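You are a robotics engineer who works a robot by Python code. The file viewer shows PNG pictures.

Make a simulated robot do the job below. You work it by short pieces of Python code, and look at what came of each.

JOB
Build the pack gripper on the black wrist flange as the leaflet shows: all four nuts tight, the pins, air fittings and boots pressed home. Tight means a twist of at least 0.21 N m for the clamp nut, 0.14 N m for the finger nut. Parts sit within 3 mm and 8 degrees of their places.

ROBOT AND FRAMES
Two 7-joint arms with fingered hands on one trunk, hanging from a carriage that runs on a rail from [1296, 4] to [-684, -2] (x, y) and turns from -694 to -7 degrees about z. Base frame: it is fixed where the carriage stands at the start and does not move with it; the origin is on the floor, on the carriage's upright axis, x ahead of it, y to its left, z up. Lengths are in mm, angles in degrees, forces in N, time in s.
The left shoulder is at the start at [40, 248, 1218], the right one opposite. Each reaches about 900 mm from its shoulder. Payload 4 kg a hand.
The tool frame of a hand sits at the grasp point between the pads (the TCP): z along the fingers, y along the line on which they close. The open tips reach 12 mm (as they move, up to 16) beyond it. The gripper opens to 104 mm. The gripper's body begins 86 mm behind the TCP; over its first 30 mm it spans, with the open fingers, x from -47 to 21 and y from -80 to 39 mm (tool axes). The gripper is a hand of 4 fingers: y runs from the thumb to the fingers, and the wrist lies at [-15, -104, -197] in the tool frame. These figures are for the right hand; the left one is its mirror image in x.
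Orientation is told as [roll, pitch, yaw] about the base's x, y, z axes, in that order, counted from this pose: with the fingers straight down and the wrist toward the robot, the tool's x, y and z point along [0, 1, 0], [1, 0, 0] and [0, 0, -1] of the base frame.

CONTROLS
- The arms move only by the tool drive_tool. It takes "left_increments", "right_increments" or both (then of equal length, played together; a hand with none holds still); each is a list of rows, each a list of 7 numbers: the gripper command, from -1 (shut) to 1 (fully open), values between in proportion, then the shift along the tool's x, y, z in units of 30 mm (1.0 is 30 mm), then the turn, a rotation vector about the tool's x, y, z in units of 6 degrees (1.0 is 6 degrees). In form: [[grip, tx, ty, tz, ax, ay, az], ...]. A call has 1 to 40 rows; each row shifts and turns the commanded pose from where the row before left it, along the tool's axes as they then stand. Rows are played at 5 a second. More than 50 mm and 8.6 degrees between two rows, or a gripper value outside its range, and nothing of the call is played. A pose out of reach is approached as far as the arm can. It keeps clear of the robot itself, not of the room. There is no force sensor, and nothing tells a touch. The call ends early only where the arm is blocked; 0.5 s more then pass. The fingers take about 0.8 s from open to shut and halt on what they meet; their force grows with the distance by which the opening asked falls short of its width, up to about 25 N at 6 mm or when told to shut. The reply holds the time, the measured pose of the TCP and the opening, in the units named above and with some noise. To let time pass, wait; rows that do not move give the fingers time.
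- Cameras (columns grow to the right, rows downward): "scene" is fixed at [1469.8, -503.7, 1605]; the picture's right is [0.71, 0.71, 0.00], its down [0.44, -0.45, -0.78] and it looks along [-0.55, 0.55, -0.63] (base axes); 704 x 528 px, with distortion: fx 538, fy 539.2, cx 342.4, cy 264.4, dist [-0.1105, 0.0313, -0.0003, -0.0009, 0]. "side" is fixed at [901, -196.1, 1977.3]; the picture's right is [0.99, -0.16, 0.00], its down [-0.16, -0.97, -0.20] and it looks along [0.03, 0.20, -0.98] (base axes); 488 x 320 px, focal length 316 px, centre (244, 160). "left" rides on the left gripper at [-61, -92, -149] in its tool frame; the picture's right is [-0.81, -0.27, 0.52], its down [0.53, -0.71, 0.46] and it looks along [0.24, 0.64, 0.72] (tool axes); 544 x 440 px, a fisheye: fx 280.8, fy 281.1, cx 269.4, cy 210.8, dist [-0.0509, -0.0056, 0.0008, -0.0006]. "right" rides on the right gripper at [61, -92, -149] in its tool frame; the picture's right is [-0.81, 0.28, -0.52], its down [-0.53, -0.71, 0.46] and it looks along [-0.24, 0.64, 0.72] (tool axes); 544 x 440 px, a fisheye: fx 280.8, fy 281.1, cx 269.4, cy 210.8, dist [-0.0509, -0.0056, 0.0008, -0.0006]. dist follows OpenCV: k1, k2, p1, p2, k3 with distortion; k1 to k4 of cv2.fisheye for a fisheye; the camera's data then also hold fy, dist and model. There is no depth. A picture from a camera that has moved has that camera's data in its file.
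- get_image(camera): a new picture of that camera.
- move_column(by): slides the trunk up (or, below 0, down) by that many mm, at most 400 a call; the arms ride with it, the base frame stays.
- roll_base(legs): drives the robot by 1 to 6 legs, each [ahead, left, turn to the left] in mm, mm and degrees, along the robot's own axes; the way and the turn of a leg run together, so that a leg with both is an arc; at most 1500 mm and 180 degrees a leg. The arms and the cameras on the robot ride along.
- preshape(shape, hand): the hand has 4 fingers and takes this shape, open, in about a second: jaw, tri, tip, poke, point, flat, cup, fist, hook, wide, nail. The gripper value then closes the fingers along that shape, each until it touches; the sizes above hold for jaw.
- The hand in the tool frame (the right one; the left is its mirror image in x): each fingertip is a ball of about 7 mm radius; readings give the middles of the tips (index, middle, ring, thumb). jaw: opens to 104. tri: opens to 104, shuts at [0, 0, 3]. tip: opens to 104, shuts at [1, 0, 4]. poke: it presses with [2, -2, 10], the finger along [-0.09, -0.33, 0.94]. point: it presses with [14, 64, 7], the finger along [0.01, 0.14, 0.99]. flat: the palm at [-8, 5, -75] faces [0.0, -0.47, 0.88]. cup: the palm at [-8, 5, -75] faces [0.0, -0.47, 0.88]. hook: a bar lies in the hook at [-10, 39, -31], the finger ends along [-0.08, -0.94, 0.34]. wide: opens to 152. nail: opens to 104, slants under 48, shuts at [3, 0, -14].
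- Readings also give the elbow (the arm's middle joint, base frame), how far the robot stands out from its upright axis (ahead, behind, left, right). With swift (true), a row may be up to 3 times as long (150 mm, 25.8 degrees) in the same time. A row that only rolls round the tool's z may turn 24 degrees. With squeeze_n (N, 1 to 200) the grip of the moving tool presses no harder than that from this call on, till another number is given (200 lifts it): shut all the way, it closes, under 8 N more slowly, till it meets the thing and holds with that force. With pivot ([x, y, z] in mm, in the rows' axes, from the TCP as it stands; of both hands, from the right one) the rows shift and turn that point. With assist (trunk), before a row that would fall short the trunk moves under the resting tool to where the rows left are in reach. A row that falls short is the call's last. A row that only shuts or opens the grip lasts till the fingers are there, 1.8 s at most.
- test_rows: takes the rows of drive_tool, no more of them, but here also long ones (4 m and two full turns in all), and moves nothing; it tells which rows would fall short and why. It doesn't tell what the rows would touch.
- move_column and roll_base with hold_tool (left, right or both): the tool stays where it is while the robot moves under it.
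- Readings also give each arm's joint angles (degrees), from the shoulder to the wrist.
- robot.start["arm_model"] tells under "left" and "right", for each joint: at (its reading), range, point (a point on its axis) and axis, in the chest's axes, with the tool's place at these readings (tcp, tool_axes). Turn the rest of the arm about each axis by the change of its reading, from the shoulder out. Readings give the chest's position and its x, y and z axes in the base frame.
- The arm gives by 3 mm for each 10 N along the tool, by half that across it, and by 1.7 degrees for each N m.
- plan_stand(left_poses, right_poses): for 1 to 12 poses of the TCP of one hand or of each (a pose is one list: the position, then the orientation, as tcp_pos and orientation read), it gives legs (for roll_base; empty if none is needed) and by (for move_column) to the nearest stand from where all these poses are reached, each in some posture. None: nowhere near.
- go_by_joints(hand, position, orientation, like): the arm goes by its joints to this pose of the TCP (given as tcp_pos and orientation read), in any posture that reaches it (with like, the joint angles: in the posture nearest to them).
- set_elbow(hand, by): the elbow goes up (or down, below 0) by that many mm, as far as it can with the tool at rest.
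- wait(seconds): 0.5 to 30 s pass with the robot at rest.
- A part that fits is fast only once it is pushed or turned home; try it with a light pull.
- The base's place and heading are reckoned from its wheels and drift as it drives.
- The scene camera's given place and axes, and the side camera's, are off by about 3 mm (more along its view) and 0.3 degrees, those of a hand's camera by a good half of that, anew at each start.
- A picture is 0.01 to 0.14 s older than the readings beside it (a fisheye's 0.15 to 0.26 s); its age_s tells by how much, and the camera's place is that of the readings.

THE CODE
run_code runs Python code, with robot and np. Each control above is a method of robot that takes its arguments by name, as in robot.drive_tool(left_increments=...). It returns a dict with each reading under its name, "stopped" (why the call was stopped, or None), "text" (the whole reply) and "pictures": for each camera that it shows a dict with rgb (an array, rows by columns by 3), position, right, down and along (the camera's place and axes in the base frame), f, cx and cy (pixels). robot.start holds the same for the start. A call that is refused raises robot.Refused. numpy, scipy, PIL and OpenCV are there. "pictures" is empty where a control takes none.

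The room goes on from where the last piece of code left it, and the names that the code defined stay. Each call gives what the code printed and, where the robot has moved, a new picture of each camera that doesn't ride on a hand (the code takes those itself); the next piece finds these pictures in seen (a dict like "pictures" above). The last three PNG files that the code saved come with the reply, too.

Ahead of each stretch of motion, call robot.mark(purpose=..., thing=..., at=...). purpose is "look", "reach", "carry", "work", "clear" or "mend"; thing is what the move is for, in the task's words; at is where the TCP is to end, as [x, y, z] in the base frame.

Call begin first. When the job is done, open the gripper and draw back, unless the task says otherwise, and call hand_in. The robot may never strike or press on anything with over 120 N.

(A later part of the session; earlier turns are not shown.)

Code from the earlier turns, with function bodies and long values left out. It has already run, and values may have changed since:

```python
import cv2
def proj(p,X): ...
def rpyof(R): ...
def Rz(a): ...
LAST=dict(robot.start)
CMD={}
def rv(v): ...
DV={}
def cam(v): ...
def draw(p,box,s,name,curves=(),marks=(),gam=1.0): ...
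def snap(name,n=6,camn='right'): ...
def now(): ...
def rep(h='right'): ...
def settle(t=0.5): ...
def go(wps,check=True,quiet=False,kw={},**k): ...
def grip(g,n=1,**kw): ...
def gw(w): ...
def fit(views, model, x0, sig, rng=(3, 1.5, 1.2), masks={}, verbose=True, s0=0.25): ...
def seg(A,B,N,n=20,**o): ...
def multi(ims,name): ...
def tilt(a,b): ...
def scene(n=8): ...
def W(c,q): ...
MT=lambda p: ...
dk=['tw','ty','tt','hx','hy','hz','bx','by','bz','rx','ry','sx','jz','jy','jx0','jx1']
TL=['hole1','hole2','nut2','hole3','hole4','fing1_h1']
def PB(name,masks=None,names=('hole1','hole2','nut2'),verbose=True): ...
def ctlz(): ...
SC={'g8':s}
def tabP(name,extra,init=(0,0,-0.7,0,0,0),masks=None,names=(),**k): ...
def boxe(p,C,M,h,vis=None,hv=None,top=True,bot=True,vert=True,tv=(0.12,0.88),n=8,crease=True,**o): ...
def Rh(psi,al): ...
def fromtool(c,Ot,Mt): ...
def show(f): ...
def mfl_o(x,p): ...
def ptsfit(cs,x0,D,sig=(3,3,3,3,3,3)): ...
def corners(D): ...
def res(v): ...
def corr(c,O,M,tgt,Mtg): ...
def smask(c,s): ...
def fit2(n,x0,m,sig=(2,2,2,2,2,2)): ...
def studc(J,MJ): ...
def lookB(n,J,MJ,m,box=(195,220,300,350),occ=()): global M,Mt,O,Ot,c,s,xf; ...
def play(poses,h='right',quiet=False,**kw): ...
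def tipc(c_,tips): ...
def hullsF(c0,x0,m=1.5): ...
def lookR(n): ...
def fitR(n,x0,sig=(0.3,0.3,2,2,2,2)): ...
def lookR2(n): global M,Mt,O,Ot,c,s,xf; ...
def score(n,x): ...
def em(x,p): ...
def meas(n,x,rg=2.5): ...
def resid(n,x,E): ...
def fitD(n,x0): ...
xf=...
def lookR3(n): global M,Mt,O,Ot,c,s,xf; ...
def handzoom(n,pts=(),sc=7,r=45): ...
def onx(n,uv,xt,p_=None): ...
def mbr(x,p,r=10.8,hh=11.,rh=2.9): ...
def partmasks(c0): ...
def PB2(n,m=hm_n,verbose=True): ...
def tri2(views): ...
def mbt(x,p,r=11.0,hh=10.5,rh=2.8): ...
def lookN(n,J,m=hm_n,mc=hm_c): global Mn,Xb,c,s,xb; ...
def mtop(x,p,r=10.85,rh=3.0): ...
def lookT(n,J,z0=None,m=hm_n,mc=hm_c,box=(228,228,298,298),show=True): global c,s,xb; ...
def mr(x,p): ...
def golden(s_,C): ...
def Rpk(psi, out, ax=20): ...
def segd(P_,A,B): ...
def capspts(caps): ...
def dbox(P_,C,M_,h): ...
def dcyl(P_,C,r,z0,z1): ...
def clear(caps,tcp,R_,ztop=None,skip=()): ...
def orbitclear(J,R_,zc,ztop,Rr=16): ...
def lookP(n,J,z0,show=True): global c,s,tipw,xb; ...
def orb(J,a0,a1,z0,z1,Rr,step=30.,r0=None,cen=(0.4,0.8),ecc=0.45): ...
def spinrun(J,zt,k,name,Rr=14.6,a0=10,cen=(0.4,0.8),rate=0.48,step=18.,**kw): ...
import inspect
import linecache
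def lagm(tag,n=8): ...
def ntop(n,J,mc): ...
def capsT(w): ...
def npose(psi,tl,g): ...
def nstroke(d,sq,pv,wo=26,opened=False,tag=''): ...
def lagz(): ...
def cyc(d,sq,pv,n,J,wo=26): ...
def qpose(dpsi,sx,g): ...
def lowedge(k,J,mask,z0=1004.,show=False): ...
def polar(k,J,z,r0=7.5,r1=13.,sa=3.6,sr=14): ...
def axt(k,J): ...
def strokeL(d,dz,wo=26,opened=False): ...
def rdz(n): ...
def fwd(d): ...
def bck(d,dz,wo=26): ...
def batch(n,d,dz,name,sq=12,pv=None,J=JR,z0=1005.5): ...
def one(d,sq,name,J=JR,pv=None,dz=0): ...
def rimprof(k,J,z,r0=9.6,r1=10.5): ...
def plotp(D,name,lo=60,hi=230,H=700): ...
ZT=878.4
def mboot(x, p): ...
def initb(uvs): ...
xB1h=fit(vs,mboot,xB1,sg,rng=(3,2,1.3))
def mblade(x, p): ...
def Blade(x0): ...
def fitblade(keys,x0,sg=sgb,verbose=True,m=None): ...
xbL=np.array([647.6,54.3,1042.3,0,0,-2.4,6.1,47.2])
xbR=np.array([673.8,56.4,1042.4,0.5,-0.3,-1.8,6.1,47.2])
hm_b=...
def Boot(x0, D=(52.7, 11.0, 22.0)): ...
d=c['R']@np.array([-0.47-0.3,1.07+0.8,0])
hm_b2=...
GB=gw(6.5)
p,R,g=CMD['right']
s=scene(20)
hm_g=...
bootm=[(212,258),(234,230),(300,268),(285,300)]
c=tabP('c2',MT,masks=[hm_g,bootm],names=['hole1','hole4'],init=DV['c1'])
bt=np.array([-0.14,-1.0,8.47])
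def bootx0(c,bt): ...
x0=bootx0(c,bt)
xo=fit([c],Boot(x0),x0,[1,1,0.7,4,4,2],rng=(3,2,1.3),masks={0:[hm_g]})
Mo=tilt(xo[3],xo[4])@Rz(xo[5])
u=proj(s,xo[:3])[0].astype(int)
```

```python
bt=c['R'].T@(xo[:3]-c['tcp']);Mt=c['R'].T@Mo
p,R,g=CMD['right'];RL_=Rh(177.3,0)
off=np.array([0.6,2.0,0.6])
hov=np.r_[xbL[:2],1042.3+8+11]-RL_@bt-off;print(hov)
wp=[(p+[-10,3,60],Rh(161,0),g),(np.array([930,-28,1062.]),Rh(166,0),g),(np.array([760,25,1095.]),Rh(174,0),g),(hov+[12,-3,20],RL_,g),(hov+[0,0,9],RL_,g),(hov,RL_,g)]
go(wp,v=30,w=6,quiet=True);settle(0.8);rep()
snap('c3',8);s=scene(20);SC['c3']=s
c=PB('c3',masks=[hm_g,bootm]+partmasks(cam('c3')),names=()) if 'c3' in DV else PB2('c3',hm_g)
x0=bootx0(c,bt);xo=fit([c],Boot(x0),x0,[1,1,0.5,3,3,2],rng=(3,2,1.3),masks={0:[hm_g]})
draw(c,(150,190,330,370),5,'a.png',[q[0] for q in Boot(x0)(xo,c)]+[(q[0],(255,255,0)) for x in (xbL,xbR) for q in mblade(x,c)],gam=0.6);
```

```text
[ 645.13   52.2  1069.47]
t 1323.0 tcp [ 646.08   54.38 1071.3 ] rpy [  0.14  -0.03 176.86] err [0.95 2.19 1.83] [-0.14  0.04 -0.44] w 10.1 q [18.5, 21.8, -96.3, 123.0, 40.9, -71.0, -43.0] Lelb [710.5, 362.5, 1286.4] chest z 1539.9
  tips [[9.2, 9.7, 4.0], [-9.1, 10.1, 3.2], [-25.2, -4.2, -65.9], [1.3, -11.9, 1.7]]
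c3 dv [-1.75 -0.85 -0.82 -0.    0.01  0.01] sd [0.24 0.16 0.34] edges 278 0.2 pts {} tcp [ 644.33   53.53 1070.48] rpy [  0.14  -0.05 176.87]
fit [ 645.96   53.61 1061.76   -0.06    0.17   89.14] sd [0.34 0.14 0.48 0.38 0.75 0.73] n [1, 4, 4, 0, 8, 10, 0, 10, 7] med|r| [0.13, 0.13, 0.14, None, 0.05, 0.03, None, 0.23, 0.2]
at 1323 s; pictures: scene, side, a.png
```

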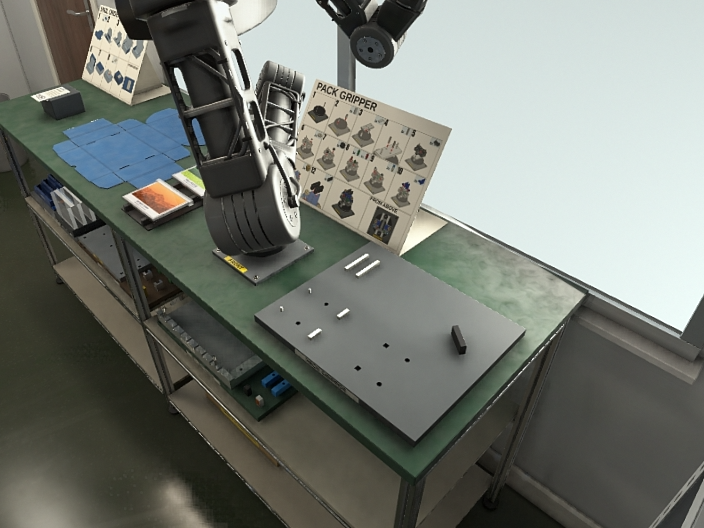

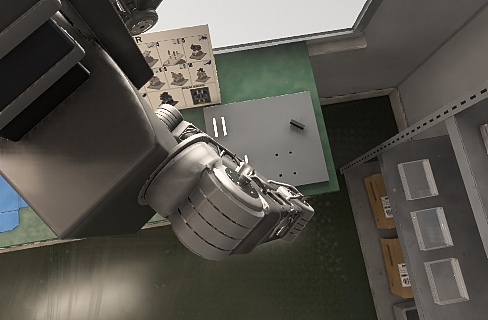

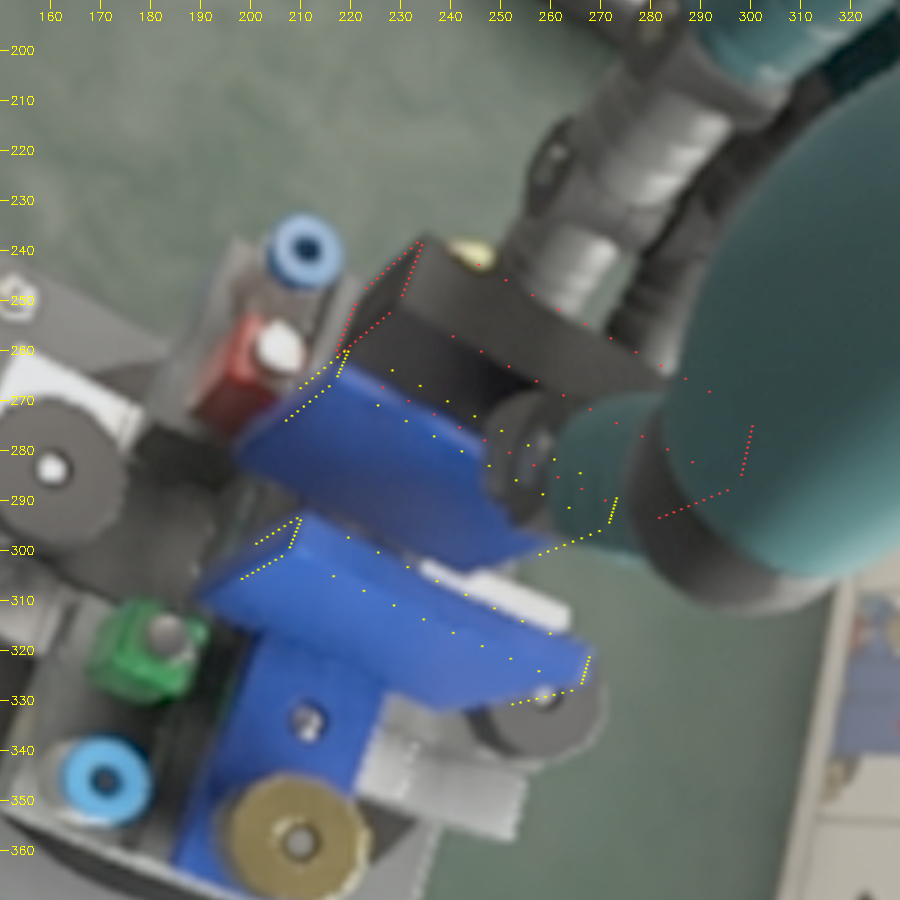

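```python
def hull(p,x,D,grow=0.8):
    M=tilt(x[3],x[4])@Rz(x[5]);P_=np.array([np.array(x[:3])+M@(np.array([a,b,c_])*(np.array(D)/2+grow)) for a in(-1,1) for b in(-1,1) for c_ in(-1,1)])
    return [tuple(q) for q in cv2.convexHull(proj(p,P_).astype(np.float32))[:,0]]
BD=(52.7,11.,22.)
def Blade2(x0,hh=20.):
    M0=tilt(x0[3],x0[4])@Rz(x0[5]);C0=np.array(x0[:3])-M0[:,2]*hh
    def m(x,p):
        M=tilt(x[3],x[4])@Rz(x[5]);return boxe(p,np.array(x[:3])-M[:,2]*hh,M,[x[6]/2,x[7]/2,hh],vis=M0.T@(p['position']-C0),hv=np.array([3.05,23.6,hh]),bot=False,tv=(0.15,0.95),thr=2.0,n=14)
    return m
snap('c3',16);c=PB('c3',masks=[hm_g,bootm]+partmasks(cam('c3')),names=())
xo=fit([c],Boot(x0),x0,[1,1,0.5,3,3,2],rng=(3,2,1.3),masks={0:[hm_g]})
hb=hull(c,xo,BD)
xl=fit([c],Blade2(xbL),xbL,[0.7,0.7,0.3,0.7,0.7,1.5,0.03,0.05],rng=(2.5,1.5,1.3),masks={0:[hm_g,hb]})
xr=fit([c],Blade2(xbR),xbR,[0.7,0.7,0.3,0.7,0.7,1.5,0.03,0.05],rng=(2.5,1.5,1.3),masks={0:[hm_g,hb]})
multi([draw(c,(190,228,270,312),9,'a.png',[],gam=0.5),draw(c,(190,228,270,312),9,'a.png',[q[0] for q in Boot(x0)(xo,c)]+[(q[0],(255,255,0)) for x in (xl,xr) for q in Blade2(x)(x,c)],gam=0.5)],'a.png')
print('boot in tool',c['R'].T@(xo[:3]-c['tcp']))
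```

```text
Traceback (most recent call last):
  File "code155", line 6, in PB
    bodyE.o=V[name]['position'];r=pnp(name,list(names),masks=m,boxes=PLB,extra=bodyE,init=ini,rng=(2,1.3),verbose=verbose);bodyE.o=None;return r
                                  ~~~^^^^^^^^^^^^^^^^^^^^^^^^^^^^^^^^^^^^^^^^^^^^^^^^^^^^^^^^^^^^^^^^^^^^^^^^^^^^^^^^^^^^^
  File "code149", line 13, in bodyE
    for X,N,op in mbody(keys or BK)(x,p):
                  ~~~~~^^^^^^^^^^^^
  File "code115", line 27, in mbody
    E=bodyedges(D or BD)
  File "code115", line 5, in bodyedges
    d=type('o',(),D);E={}
TypeError: type.__new__() argument 3 must be dict, not tuple
at 1323 s; pictures: none, as the robot has not moved
```

```python
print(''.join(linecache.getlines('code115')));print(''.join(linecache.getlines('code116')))
print(dk,xf)
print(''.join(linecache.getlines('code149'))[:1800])
import gc
cand=[o for o in gc.get_objects() if isinstance(o,dict) and 'stx' in o and 'jx1' in o]
print(len(cand));
for o in cand[:6]: print({k:round(float(v),2) for k,v in o.items() if isinstance(v,(float,np.floating))})
cls=[o for o in gc.get_objects() if isinstance(o,type) and o.__name__=='o' and hasattr(o,'stx')]
print(len(cls))
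for o in cls[-2:]: print({k:round(float(v),2) for k,v in vars(o).items() if isinstance(v,(float,np.floating))})
```

```text
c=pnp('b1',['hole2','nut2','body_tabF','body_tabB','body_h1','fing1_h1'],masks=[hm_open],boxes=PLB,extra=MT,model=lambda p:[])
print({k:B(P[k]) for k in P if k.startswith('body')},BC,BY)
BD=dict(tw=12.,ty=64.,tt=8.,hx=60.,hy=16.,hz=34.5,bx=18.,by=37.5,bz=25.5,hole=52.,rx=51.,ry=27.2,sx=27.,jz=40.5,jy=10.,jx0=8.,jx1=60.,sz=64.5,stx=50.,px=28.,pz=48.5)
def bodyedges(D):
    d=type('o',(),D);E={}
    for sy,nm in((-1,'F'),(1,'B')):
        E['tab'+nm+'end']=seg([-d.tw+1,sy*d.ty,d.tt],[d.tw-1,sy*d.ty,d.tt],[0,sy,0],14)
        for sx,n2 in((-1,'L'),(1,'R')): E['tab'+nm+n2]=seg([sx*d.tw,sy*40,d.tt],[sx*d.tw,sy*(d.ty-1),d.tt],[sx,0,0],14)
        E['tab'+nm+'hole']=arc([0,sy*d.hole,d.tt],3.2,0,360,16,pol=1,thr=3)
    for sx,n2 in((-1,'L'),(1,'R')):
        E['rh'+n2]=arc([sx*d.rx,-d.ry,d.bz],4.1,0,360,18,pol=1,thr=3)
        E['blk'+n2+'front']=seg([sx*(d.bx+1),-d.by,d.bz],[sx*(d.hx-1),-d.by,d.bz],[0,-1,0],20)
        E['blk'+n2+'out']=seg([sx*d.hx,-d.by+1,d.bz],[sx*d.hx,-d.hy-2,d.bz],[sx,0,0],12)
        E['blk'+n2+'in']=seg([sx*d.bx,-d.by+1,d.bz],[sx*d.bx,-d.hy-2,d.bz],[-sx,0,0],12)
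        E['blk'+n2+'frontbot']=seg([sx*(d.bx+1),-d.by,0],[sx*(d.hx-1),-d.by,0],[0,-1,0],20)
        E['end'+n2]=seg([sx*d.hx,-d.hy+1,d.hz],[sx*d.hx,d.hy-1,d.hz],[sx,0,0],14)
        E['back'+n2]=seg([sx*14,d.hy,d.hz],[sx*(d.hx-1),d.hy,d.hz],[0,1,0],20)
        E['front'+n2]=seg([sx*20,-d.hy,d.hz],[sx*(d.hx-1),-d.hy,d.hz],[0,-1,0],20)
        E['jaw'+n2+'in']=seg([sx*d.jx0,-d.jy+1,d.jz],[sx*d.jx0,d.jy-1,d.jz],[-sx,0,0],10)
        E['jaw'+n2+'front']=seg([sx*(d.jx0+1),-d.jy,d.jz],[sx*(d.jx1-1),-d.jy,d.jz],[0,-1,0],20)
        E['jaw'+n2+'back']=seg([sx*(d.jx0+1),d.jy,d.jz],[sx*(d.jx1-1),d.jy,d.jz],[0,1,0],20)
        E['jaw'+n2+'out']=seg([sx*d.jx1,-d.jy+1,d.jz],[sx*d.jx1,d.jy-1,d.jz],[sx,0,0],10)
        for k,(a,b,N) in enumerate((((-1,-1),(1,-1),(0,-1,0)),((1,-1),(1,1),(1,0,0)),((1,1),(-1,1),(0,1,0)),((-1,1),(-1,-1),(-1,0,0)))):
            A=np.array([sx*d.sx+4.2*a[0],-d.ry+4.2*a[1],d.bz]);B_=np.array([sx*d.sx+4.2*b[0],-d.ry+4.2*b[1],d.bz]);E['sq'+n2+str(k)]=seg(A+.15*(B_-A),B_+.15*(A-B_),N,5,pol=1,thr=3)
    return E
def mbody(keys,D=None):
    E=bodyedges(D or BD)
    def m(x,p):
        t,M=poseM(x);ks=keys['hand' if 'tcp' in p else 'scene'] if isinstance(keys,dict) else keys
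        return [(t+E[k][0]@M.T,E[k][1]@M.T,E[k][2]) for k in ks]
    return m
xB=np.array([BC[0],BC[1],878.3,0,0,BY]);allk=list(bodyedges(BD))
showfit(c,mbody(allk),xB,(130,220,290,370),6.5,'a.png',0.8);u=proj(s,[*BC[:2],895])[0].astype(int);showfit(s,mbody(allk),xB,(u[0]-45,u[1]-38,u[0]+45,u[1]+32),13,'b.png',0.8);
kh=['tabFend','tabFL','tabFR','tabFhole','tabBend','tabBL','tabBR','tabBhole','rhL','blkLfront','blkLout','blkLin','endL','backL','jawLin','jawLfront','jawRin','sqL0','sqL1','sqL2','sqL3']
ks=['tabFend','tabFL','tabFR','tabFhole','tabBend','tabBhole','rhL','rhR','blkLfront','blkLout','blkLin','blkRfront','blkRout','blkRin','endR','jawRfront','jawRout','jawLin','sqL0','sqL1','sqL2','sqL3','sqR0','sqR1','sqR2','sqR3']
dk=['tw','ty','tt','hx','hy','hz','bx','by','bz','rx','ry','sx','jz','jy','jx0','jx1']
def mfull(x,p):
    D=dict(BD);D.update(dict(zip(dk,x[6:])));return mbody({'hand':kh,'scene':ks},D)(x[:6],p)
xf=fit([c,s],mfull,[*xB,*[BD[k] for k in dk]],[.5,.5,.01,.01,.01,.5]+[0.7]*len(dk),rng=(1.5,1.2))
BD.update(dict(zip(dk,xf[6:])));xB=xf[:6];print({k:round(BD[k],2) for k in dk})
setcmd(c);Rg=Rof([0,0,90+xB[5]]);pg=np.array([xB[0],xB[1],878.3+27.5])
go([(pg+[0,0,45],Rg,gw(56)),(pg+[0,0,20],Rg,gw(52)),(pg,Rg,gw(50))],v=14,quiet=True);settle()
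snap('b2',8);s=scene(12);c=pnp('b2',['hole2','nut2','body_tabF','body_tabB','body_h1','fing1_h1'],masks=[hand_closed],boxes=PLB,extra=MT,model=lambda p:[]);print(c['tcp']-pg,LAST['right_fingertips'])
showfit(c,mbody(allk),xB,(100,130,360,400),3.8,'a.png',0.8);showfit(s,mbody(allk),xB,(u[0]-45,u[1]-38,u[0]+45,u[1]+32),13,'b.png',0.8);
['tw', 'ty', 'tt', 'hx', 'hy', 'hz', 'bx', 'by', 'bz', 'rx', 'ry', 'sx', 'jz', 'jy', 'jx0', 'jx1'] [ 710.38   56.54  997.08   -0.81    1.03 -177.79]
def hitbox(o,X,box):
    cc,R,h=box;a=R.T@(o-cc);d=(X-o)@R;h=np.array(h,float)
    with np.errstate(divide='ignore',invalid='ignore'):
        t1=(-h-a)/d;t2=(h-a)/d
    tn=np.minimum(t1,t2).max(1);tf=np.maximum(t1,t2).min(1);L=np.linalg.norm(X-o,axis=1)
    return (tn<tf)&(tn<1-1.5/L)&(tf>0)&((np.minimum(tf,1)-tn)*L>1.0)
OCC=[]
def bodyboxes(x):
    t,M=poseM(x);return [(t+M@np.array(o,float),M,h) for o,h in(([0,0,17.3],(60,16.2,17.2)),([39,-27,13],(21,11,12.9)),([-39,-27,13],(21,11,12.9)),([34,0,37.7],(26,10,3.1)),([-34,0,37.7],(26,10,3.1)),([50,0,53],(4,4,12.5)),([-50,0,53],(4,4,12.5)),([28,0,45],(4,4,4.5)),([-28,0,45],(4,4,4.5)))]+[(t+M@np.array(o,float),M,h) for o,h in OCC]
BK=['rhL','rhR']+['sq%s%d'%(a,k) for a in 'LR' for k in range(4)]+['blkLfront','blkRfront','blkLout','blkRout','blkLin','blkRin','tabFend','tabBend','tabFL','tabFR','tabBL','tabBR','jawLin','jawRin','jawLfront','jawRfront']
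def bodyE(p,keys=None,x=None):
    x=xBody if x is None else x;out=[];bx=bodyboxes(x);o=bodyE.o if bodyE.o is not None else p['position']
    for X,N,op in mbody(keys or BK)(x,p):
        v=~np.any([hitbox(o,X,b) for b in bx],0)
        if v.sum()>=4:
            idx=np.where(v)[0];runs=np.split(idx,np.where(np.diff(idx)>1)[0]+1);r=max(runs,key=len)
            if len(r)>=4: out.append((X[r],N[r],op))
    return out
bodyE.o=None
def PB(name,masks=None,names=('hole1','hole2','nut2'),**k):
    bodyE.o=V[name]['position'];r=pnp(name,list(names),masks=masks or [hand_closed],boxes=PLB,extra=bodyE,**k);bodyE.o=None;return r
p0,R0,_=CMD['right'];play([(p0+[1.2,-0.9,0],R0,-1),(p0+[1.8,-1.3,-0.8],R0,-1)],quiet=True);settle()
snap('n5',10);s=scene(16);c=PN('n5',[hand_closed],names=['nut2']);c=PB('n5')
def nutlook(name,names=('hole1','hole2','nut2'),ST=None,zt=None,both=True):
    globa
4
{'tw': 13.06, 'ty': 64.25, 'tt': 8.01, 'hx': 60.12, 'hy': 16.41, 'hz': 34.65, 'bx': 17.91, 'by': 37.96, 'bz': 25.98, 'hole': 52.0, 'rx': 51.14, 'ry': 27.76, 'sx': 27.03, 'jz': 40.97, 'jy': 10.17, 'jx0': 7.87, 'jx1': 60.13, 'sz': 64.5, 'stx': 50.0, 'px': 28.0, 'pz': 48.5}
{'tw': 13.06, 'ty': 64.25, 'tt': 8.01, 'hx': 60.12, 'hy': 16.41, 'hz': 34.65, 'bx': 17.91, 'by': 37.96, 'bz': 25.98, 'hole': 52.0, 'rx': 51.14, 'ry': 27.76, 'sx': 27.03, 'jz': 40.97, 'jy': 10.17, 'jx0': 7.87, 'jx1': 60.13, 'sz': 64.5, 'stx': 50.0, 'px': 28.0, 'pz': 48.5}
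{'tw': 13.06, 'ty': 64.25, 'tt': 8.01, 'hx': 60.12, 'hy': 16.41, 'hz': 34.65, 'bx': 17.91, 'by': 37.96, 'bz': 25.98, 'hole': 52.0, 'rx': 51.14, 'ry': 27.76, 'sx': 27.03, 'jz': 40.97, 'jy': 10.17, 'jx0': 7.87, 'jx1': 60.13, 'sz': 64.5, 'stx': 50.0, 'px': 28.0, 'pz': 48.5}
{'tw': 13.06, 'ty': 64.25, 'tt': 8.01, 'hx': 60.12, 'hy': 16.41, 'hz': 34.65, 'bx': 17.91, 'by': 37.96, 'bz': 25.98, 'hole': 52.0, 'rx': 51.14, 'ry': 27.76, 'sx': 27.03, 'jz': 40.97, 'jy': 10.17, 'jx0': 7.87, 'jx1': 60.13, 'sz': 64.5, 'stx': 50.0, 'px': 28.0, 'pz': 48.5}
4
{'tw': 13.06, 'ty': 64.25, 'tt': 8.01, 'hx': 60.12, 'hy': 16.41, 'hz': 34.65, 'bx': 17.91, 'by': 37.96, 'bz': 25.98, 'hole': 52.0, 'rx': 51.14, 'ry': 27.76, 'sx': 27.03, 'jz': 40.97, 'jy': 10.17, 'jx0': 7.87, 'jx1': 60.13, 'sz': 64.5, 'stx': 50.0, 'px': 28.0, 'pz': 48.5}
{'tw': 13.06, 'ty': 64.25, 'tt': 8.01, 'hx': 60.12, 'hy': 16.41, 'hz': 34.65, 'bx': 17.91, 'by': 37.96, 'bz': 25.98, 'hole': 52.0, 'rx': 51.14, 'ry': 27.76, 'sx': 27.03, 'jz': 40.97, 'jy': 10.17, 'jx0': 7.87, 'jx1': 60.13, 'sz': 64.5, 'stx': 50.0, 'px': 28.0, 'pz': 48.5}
at 1323 s; pictures: none, as the robot has not moved
```

```python
BD={k:float(v) for k,v in cand[0].items() if isinstance(v,(float,np.floating))};print(len(BD))
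BOOTD=(52.7,11.,22.)
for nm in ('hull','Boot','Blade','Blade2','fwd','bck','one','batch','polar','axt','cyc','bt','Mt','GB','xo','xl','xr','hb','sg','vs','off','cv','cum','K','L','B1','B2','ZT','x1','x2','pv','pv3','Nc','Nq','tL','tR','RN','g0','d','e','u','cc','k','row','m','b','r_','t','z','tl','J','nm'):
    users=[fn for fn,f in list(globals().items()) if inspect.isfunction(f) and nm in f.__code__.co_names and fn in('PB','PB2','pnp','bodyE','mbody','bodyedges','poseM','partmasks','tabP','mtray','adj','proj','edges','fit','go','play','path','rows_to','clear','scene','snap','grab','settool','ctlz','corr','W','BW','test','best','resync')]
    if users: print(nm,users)
c=PB('c3',masks=[hm_g,bootm]+partmasks(cam('c3')),names=())
xo=fit([c],Boot(x0),x0,[1,1,0.5,3,3,2],rng=(3,2,1.3),masks={0:[hm_g]})
hb=hull(c,xo,BOOTD)
xl=fit([c],Blade2(xbL),xbL,[0.7,0.7,0.3,0.7,0.7,1.5,0.03,0.05],rng=(2.5,1.5,1.3),masks={0:[hm_g,hb]})
xr=fit([c],Blade2(xbR),xbR,[0.7,0.7,0.3,0.7,0.7,1.5,0.03,0.05],rng=(2.5,1.5,1.3),masks={0:[hm_g,hb]})
multi([draw(c,(190,228,270,312),9,'a.png',[],gam=0.5),draw(c,(190,228,270,312),9,'a.png',[q[0] for q in Boot(x0)(xo,c)]+[(q[0],(255,255,0)) for x in (xl,xr) for q in Blade2(x)(x,c)],gam=0.5)],'a.png')
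print('boot in tool',c['R'].T@(xo[:3]-c['tcp']))
```

```text
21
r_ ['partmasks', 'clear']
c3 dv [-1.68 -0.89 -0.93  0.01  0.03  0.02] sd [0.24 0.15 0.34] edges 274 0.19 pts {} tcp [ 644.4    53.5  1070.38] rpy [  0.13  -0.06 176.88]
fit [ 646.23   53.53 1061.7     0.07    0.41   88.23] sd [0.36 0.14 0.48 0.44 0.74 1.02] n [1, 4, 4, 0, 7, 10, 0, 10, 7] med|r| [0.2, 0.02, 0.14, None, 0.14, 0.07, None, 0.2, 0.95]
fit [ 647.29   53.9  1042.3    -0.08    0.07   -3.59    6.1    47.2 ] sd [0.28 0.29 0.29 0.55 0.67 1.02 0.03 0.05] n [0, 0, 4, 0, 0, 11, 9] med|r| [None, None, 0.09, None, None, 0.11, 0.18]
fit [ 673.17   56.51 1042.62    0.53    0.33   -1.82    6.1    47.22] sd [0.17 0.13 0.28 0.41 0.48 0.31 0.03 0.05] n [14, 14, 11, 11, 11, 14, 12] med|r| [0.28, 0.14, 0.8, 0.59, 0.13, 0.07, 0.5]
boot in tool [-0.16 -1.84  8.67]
at 1323 s; pictures: a.png
```

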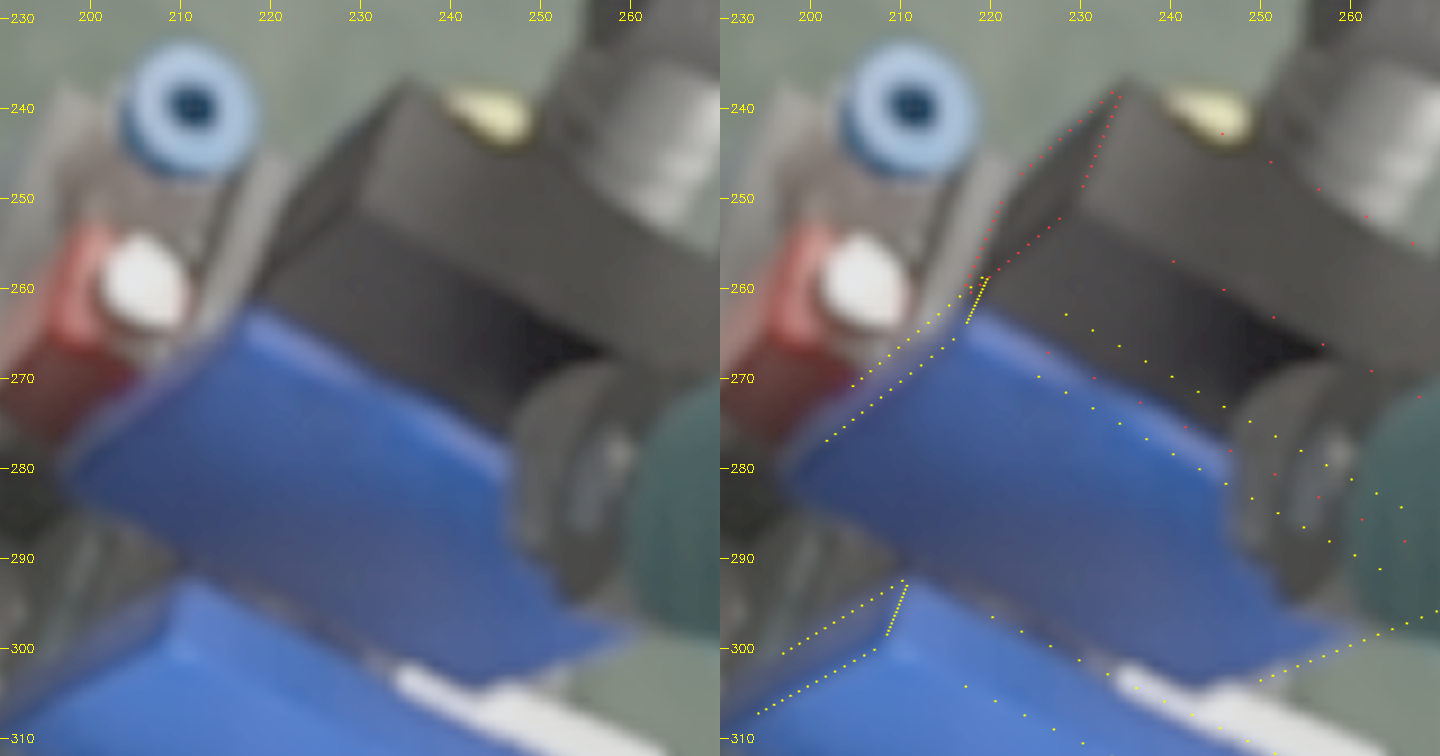

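```python
def lookB(n,xbl,bt,box=(195,228,275,312),m=None,zs=0.4,show=True):
    global c,xo,xl,Mo,x0
    m=hm_g if m is None else m
    snap(n,12)
    if n not in DV: DV[n]=np.array(lookB.dv)
    c=PB(n,masks=[m,bootm]+partmasks(cam(n)),names=(),verbose=False);lookB.dv=DV[n]
    x0=bootx0(c,bt);xo=fit([c],Boot(x0),x0,[1,1,zs,3,3,2],rng=(3,2,1.3),masks={0:[m]},verbose=False);Mo=tilt(xo[3],xo[4])@Rz(xo[5])
    xl=fit([c],Blade2(xbl),xbl,[0.7,0.7,0.1,0.4,0.4,0.7,0.03,0.05],rng=(2.5,1.5,1.3),masks={0:[m,hull(c,xo,BOOTD)]},verbose=False)
    mouth=xo[:3]-11*Mo[:,2]
    print(n,'tcp',c['tcp'],'boot',xo,'blade',xl[:6],'\n  mouth-blade',mouth-xl[:3],'dyaw %.1f'%((xo[5]-xl[5]+180)%180-90),'in tool',c['R'].T@(xo[:3]-c['tcp']),'read-ctl',now()[0]-ctlz(),np.array(LAST['right_fingertips'])[[0,1,3]].tolist(),LAST['right_grip_width'])
    if show: multi([draw(c,box,9,'a.png',[],gam=0.5),draw(c,box,9,'a.png',[q[0] for q in Boot(x0)(xo,c)]+[(q[0],(255,255,0)) for q in Blade2(xbl)(xl,c)],gam=0.5)],'a.png')
lookB.dv=DV['c3']
Mo=tilt(xo[3],xo[4])@Rz(xo[5]);mouth=xo[:3]-11*Mo[:,2]
P1=corr(c,mouth,Mo,np.array([647.3,53.9,1042.3+3.2]),Rz(87.2));print(P1[0]-CMD['right'][0])
p,R,g=CMD['right']
play([((p+P1[0])/2+[0.2,0,0],P1[1],g),P1],quiet=True);settle(0.8)
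xbL[5]=-2.8
lookB('c4',xbL,np.array([-0.16,-1.84,8.65]))
```

```text
[ 1.01  0.41 -5.21]
c4 tcp [ 645.49   53.92 1065.29] boot [ 647.95   54.32 1056.63    2.     -1.05   85.12] blade [ 647.36   53.91 1042.3    -0.05    0.03   -3.01] 
  mouth-blade [0.79 0.8  3.33] dyaw -1.9 in tool [-0.55 -2.38  8.68] read-ctl [-1.24 -0.2   0.71] [[8.0, 10.2, 5.4], [-9.1, 10.1, 3.2], [1.3, -11.9, 1.7]] 9.1
at 1325 s; pictures: scene, side, a.png
```

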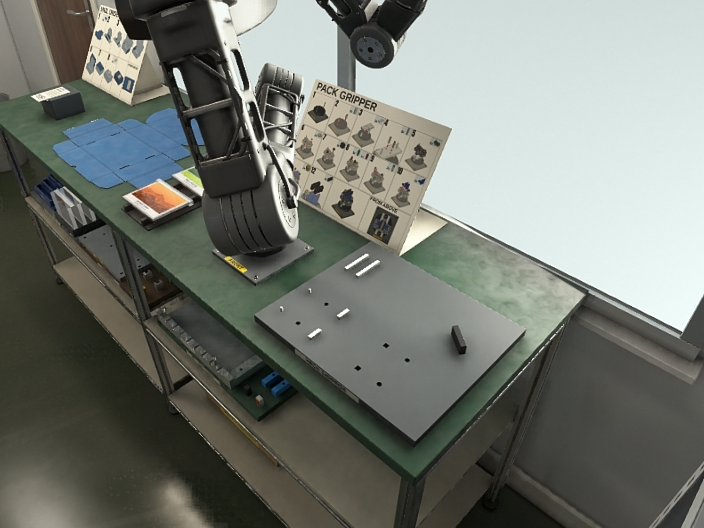

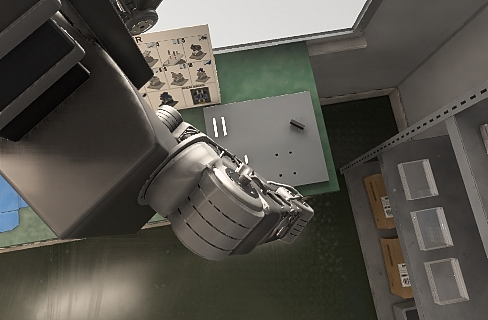

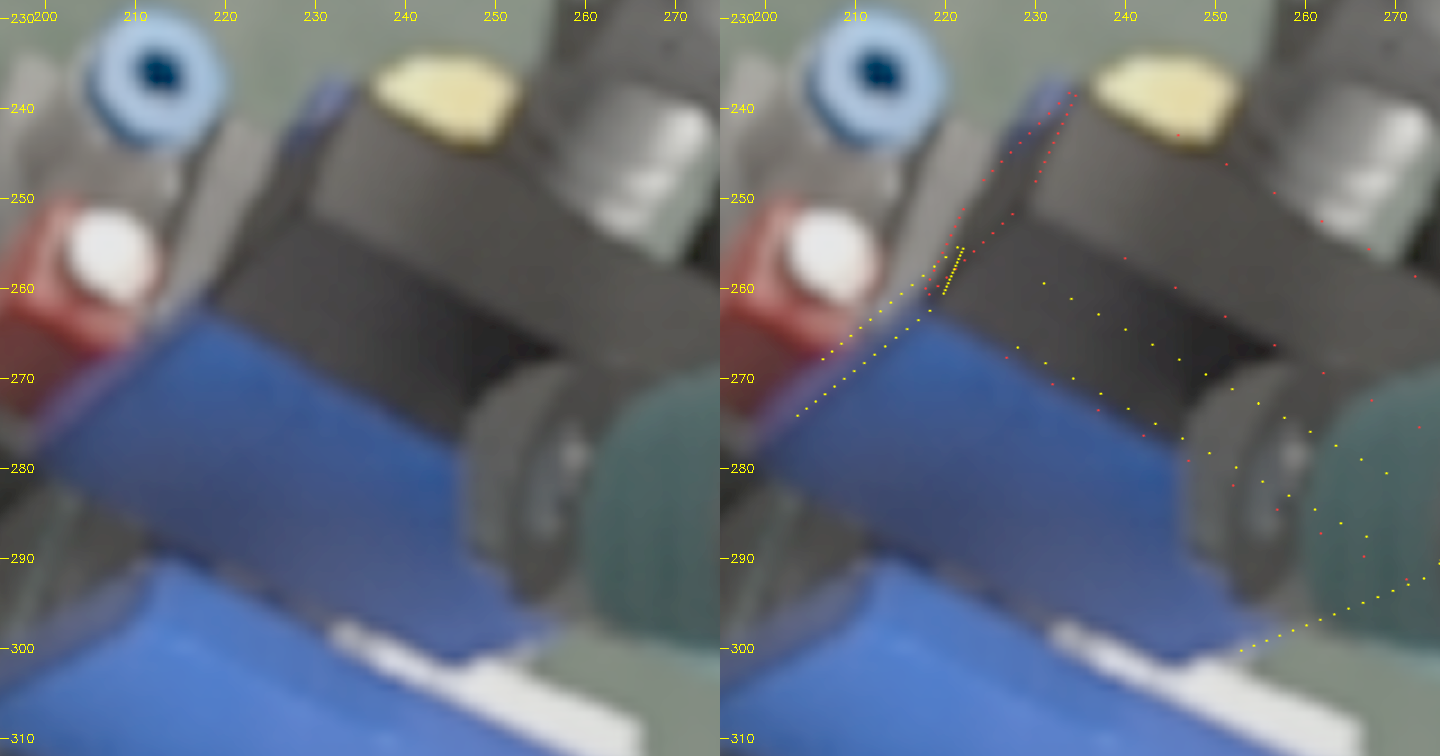

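```python
def bootE(C,M,D=BOOTD,which=None):
    a,b,h=np.array(D)/2;E={}
    # M columns: long axis (towards the camera's end), thickness (towards the thumb), up
    f=lambda v:C+M@np.array(v,float)
    E['nb']=seg(f([a-1.5,b,-h]),f([a-21,b,-h]),M@np.array([0,1,-1.]),24,thr=3)
    E['nt']=seg(f([a-2,b,h]),f([a-22,b,h]),M@np.array([0,1,-1.]),24,thr=2)
    E['ft']=seg(f([a-1.5,-b,h]),f([a-40,-b,h]),M@np.array([0,-1,1.]),40,thr=3)
    E['eb']=seg(f([a,b-1.2,-h]),f([a,-b+1.2,-h]),M@np.array([1,0,-1.]),10,thr=3)
    E['et']=seg(f([a,b-1.5,h]),f([a,-b+1.5,h]),M@np.array([1,0,-1.]),10,thr=2)
    E['fv']=seg(f([a,-b,-h+2]),f([a,-b,h-2]),M@np.array([1,-1,0.]),14,thr=3)
    E['nv']=seg(f([a,b,-h+3]),f([a,b,h-3]),M@np.array([1,-1,0.]),14,thr=2)
    return [E[k] for k in (which or E)]
M0t=np.array([[1,0,0],[0,-1,0],[0,0,-1.]])
def mbt_(x,p): return bootE(W(p,x[:3]),p['R']@rv(x[3:6])@M0t,which=p.get('which'))
vs=[dict(cam('c2')),dict(cam('c3'),which=['nb','ft','eb','fv']),dict(cam('c4'),which=['nb','eb'])]
xt0=np.array([-0.17,-1.8,8.6,0,0,0]);st=[1,1,0.3,3,3,2]
for i in range(3): fit([vs[i]],mbt_,xt0,st,rng=(2,1.3,1.0),masks={0:[hm_g]})
xt=fit(vs,mbt_,xt0,st,rng=(2,1.3,1.0),masks={i:[hm_g] for i in range(3)})
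v1=dict(cam('c1'));fit([v1],mbt_,np.array([-0.14,-1.42,8.47,0,0,0]),[1,1,0.1,3,3,2],rng=(2,1.3,1.0),masks={0:[hm_b2]})
multi([draw(v,(210,230,290,290),9,'a.png',[q[0] for q in mbt_(xt,v)],gam=0.5) for v in vs[:2]],'a.png')
```

```text
fit [-0.18 -1.83  8.65 -1.73  0.13 -0.98] sd [0.1  0.21 0.29 0.3  0.44 0.45] n [24, 24, 10, 10, 7, 14, 10] med|r| [0.05, 0.13, 0.16, 0.21, 0.15, 0.08, 0.21]
fit [-0.05 -1.94  8.62 -0.55 -1.47 -0.39] sd [0.1  0.28 0.29 0.66 0.69 0.8 ] n [24, 10, 10, 14] med|r| [0.09, 0.17, 0.11, 0.1]
fit [-0.67 -2.48  8.62  0.48 -1.16  0.32] sd [0.28 0.44 0.3  2.74 2.26 1.18] n [24, 10] med|r| [0.09, 0.08]
fit [-0.15 -1.97  8.62 -0.94 -0.34 -0.91] sd [0.08 0.2  0.29 0.28 0.4  0.4 ] n [24, 24, 9, 10, 8, 14, 10, 24, 9, 10, 14, 24, 8] med|r| [0.35, 0.12, 0.08, 0.22, 0.55, 0.08, 0.21, 0.08, 0.2, 0.09, 0.26, 0.68, 0.93]
fit [-0.09 -1.35  8.47 -1.04 -0.26  0.08] sd [0.08 0.14 0.1  0.29 0.49 0.46] n [24, 24, 12, 8, 7, 14, 14] med|r| [0.1, 0.07, 0.15, 0.31, 0.31, 0.04, 0.2]
at 1325 s; pictures: a.png
```

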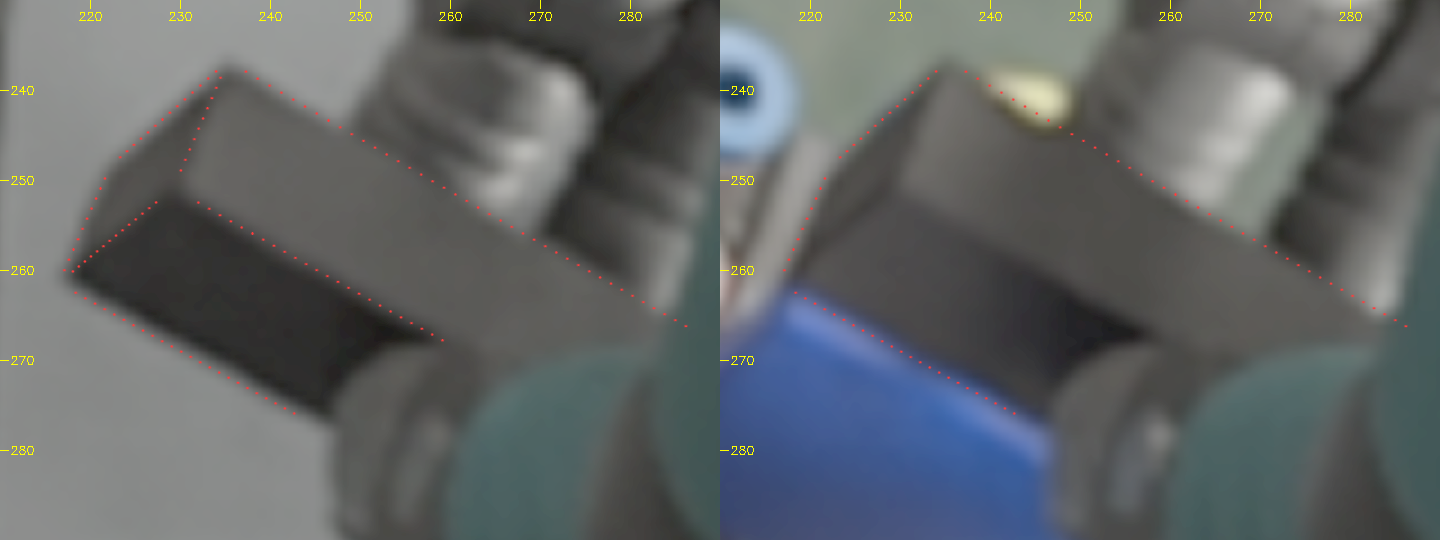

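```python
def lookB(n,xbl,which=('nb','eb','nt','et','nv'),box=(195,228,275,312),m=None,st=(0.5,0.7,0.15,1.0,0.7,0.6),show=True):
    global c,xt,xl,Mo,mouth
    m=hm_g if m is None else m
    snap(n,12)
    if n not in DV: DV[n]=np.array(lookB.dv)
    c=PB(n,masks=[m,bootm]+partmasks(cam(n)),names=(),verbose=False);lookB.dv=DV[n];c=dict(c,which=list(which))
    xt=fit([c],mbt_,xt,st,rng=(2,1.3,1.0),masks={0:[m]},verbose=False)
    Mo=c['R']@rv(xt[3:6]+[1.0,0.2,0])@M0t;C=W(c,xt[:3]);mouth=C-11*Mo[:,2]
    hb=[tuple(q) for q in cv2.convexHull(proj(c,np.array([C+Mo@(np.array([a,b,c_])*(np.array(BOOTD)/2+0.8)) for a in(-1,1) for b in(-1,1) for c_ in(-1,1)])).astype(np.float32))[:,0]]
    xl=fit([c],Blade2(xbl),xbl,[0.7,0.7,0.1,0.4,0.4,0.7,0.03,0.05],rng=(2.5,1.5,1.3),masks={0:[m,hb]},verbose=False)
    print(n,'tcp',c['tcp'],'in tool',xt,'blade',xl[:6],'\n  mouth-blade',mouth-xl[:3],'dyaw %.1f'%((np.degrees(np.arctan2(Mo[1,0],Mo[0,0]))-xl[5]+180)%180-90),'up',np.degrees(Mo[:2,2]),'read-ctl',now()[0]-ctlz(),np.array(LAST['right_fingertips'])[[0,1,3]].tolist(),LAST['right_grip_width'])
    c2=dict(c);c2.pop('which')
    if show: multi([draw(c,box,9,'a.png',[],gam=0.5),draw(c,box,9,'a.png',[q[0] for q in mbt_(xt,c2)]+[(q[0],(255,255,0)) for q in Blade2(xbl)(xl,c)],gam=0.5)],'a.png')
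lookB.dv=DV['c4'];xt=np.array([-0.15,-2.2,8.62,-1.2,-0.2,-0.9])
p,R,g=CMD['right']
play([(p+[-0.55,-0.2,-2.3],R,g)],quiet=True);settle(0.8)
lookB('c5',xbL)
```

```text
c5 tcp [ 644.81   53.91 1063.13] in tool [-0.39 -2.24  8.61  0.46 -1.02 -0.51] blade [ 647.2    53.62 1042.3     0.01    0.     -3.12] 
  mouth-blade [0.34 0.69 1.25] dyaw -0.3 up [-2.03 -0.79] read-ctl [ 0.85 -0.17  0.63] [[8.0, 10.2, 5.4], [-9.1, 10.1, 3.2], [1.3, -11.9, 1.7]] 9.1
at 1326 s; pictures: scene, side, a.png
```

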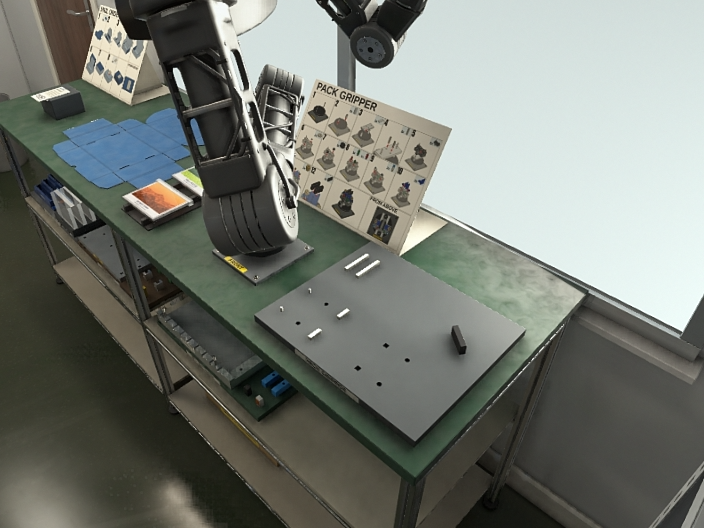

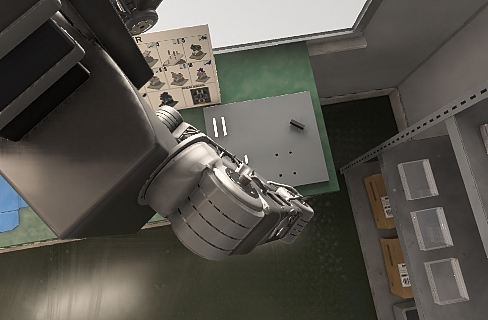

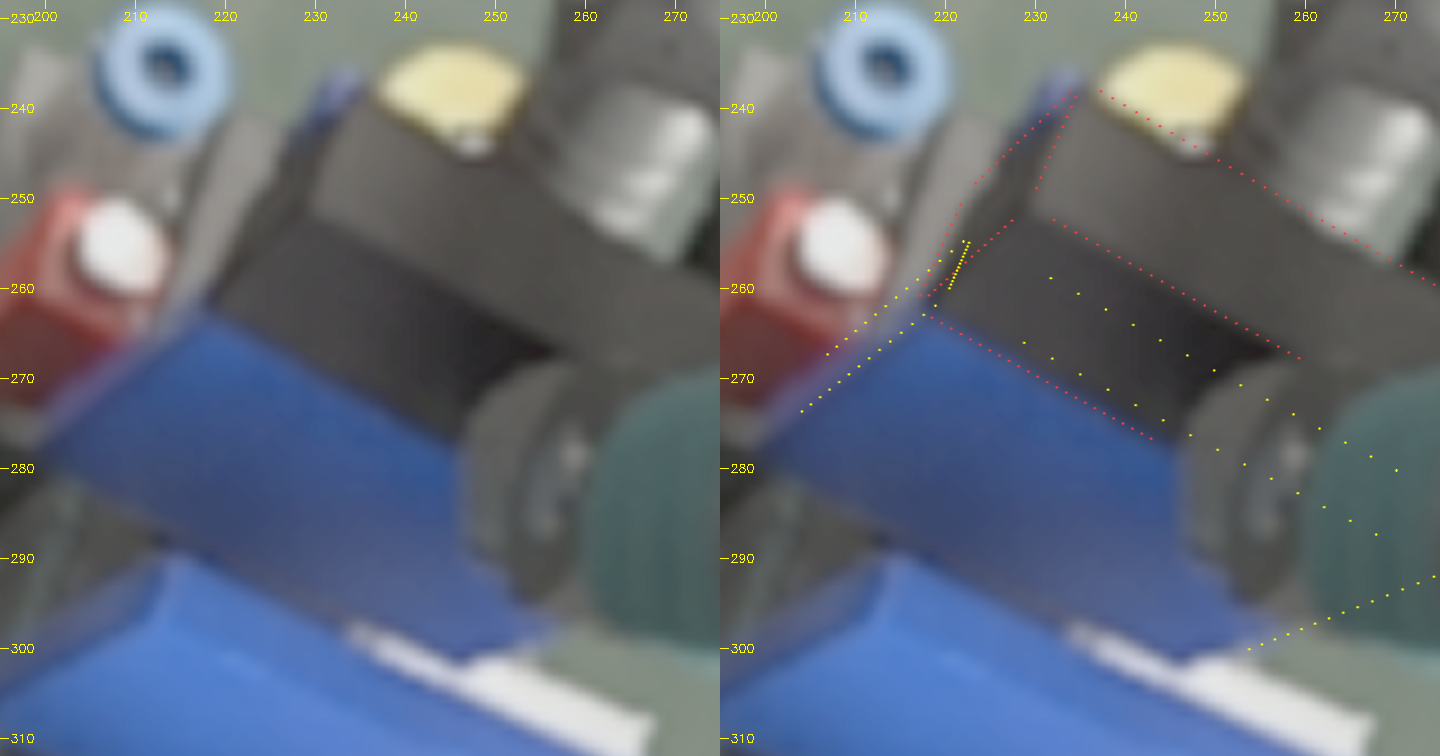

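```python
p,R,g=CMD['right']
play([(p+[-0.1,-0.3,-2.0],R,g),(p+[-0.1,-0.3,-4.0],R,g)],quiet=True);settle(0.8)
lookB('c6',xbL,st=(0.5,0.7,1.0,1.5,1.5,0.6))
```

```text
c6 tcp [ 644.53   53.37 1058.97] in tool [-0.8  -2.6   8.78 -1.99 -1.09 -1.13] blade [ 647.24   53.69 1042.3    -0.06    0.04   -3.05] 
  mouth-blade [-0.13  0.52 -3.09] dyaw 0.3 up [ 0.59 -1.02] read-ctl [-0.39  0.36  0.79] [[7.8, 7.2, 4.7], [-8.6, 9.3, 3.4], [0.0, -11.3, 1.8]] 9.3
at 1328 s; pictures: scene, side, a.png
```

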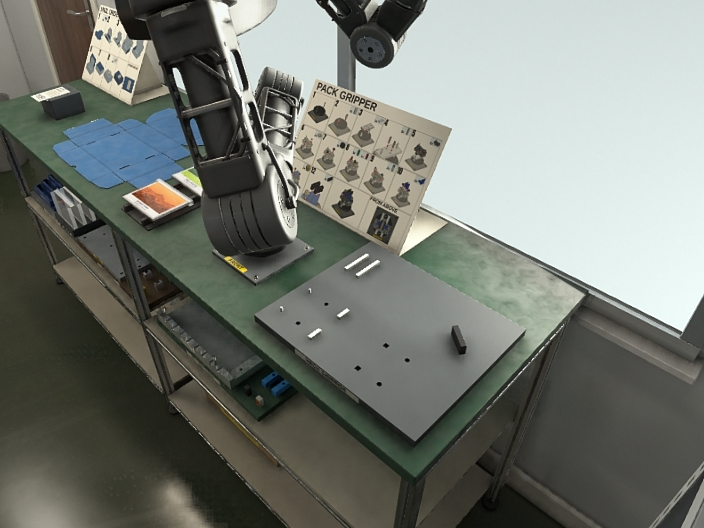

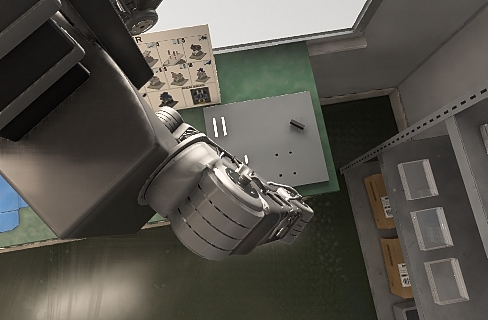

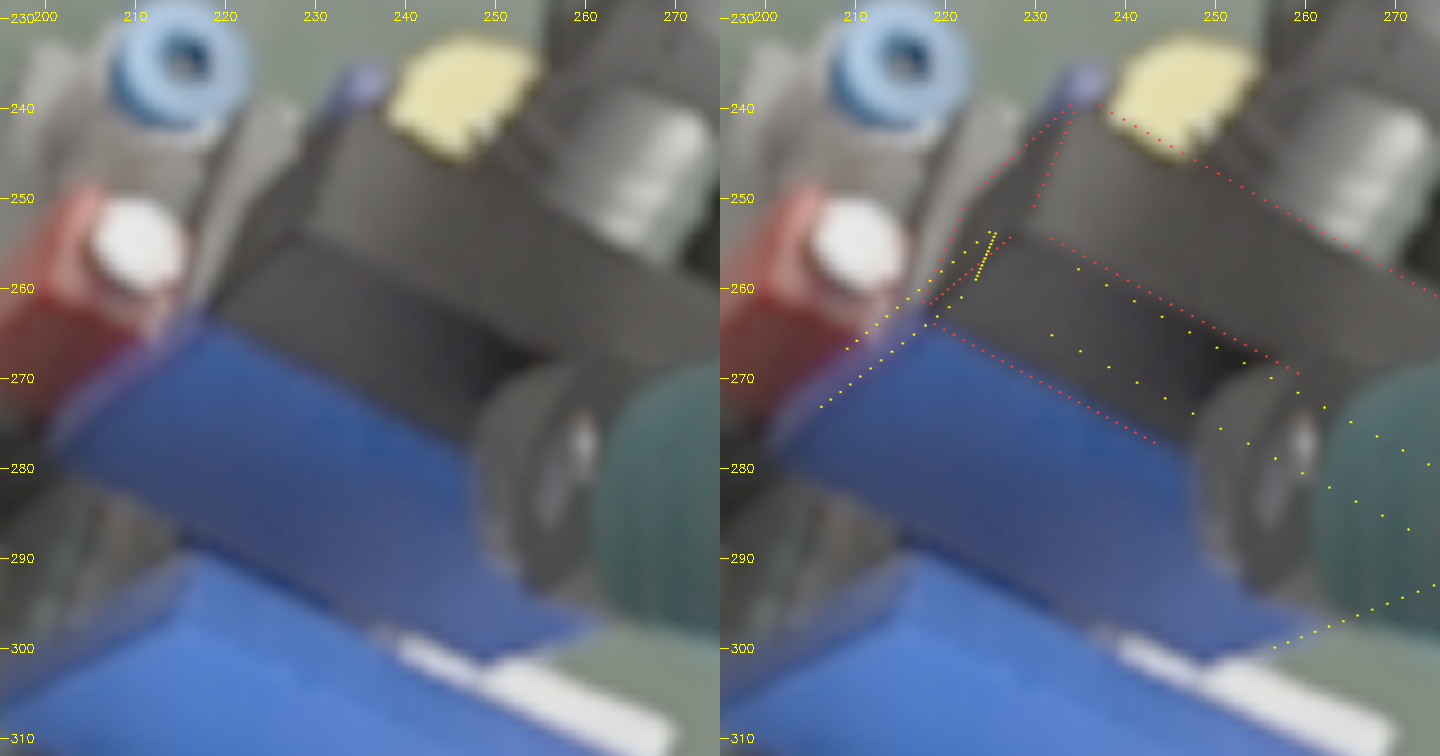

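```python
p,R,g=CMD['right']
play([(p+[0.15,0.1,-2.0],R,g),(p+[0.3,0.2,-4.0],R,g),(p+[0.3,0.2,-6.0],R,g)],quiet=True);settle(0.7)
lookB('c7',xbL,st=(0.5,0.7,1.0,1.5,1.5,0.6))
```

```text
c7 tcp [ 644.62   54.02 1052.59] in tool [-0.82 -2.38  8.52 -1.62 -1.17 -1.68] blade [ 647.35   53.88 1042.3    -0.07    0.04   -2.99] 
  mouth-blade [-0.28  1.01 -9.21] dyaw 0.8 up [ 0.21 -1.05] read-ctl [-1.32  0.32 -0.07] [[7.8, 7.2, 4.7], [-8.6, 9.3, 3.4], [0.0, -11.3, 1.8]] 8.1
at 1329 s; pictures: scene, side, a.png
```

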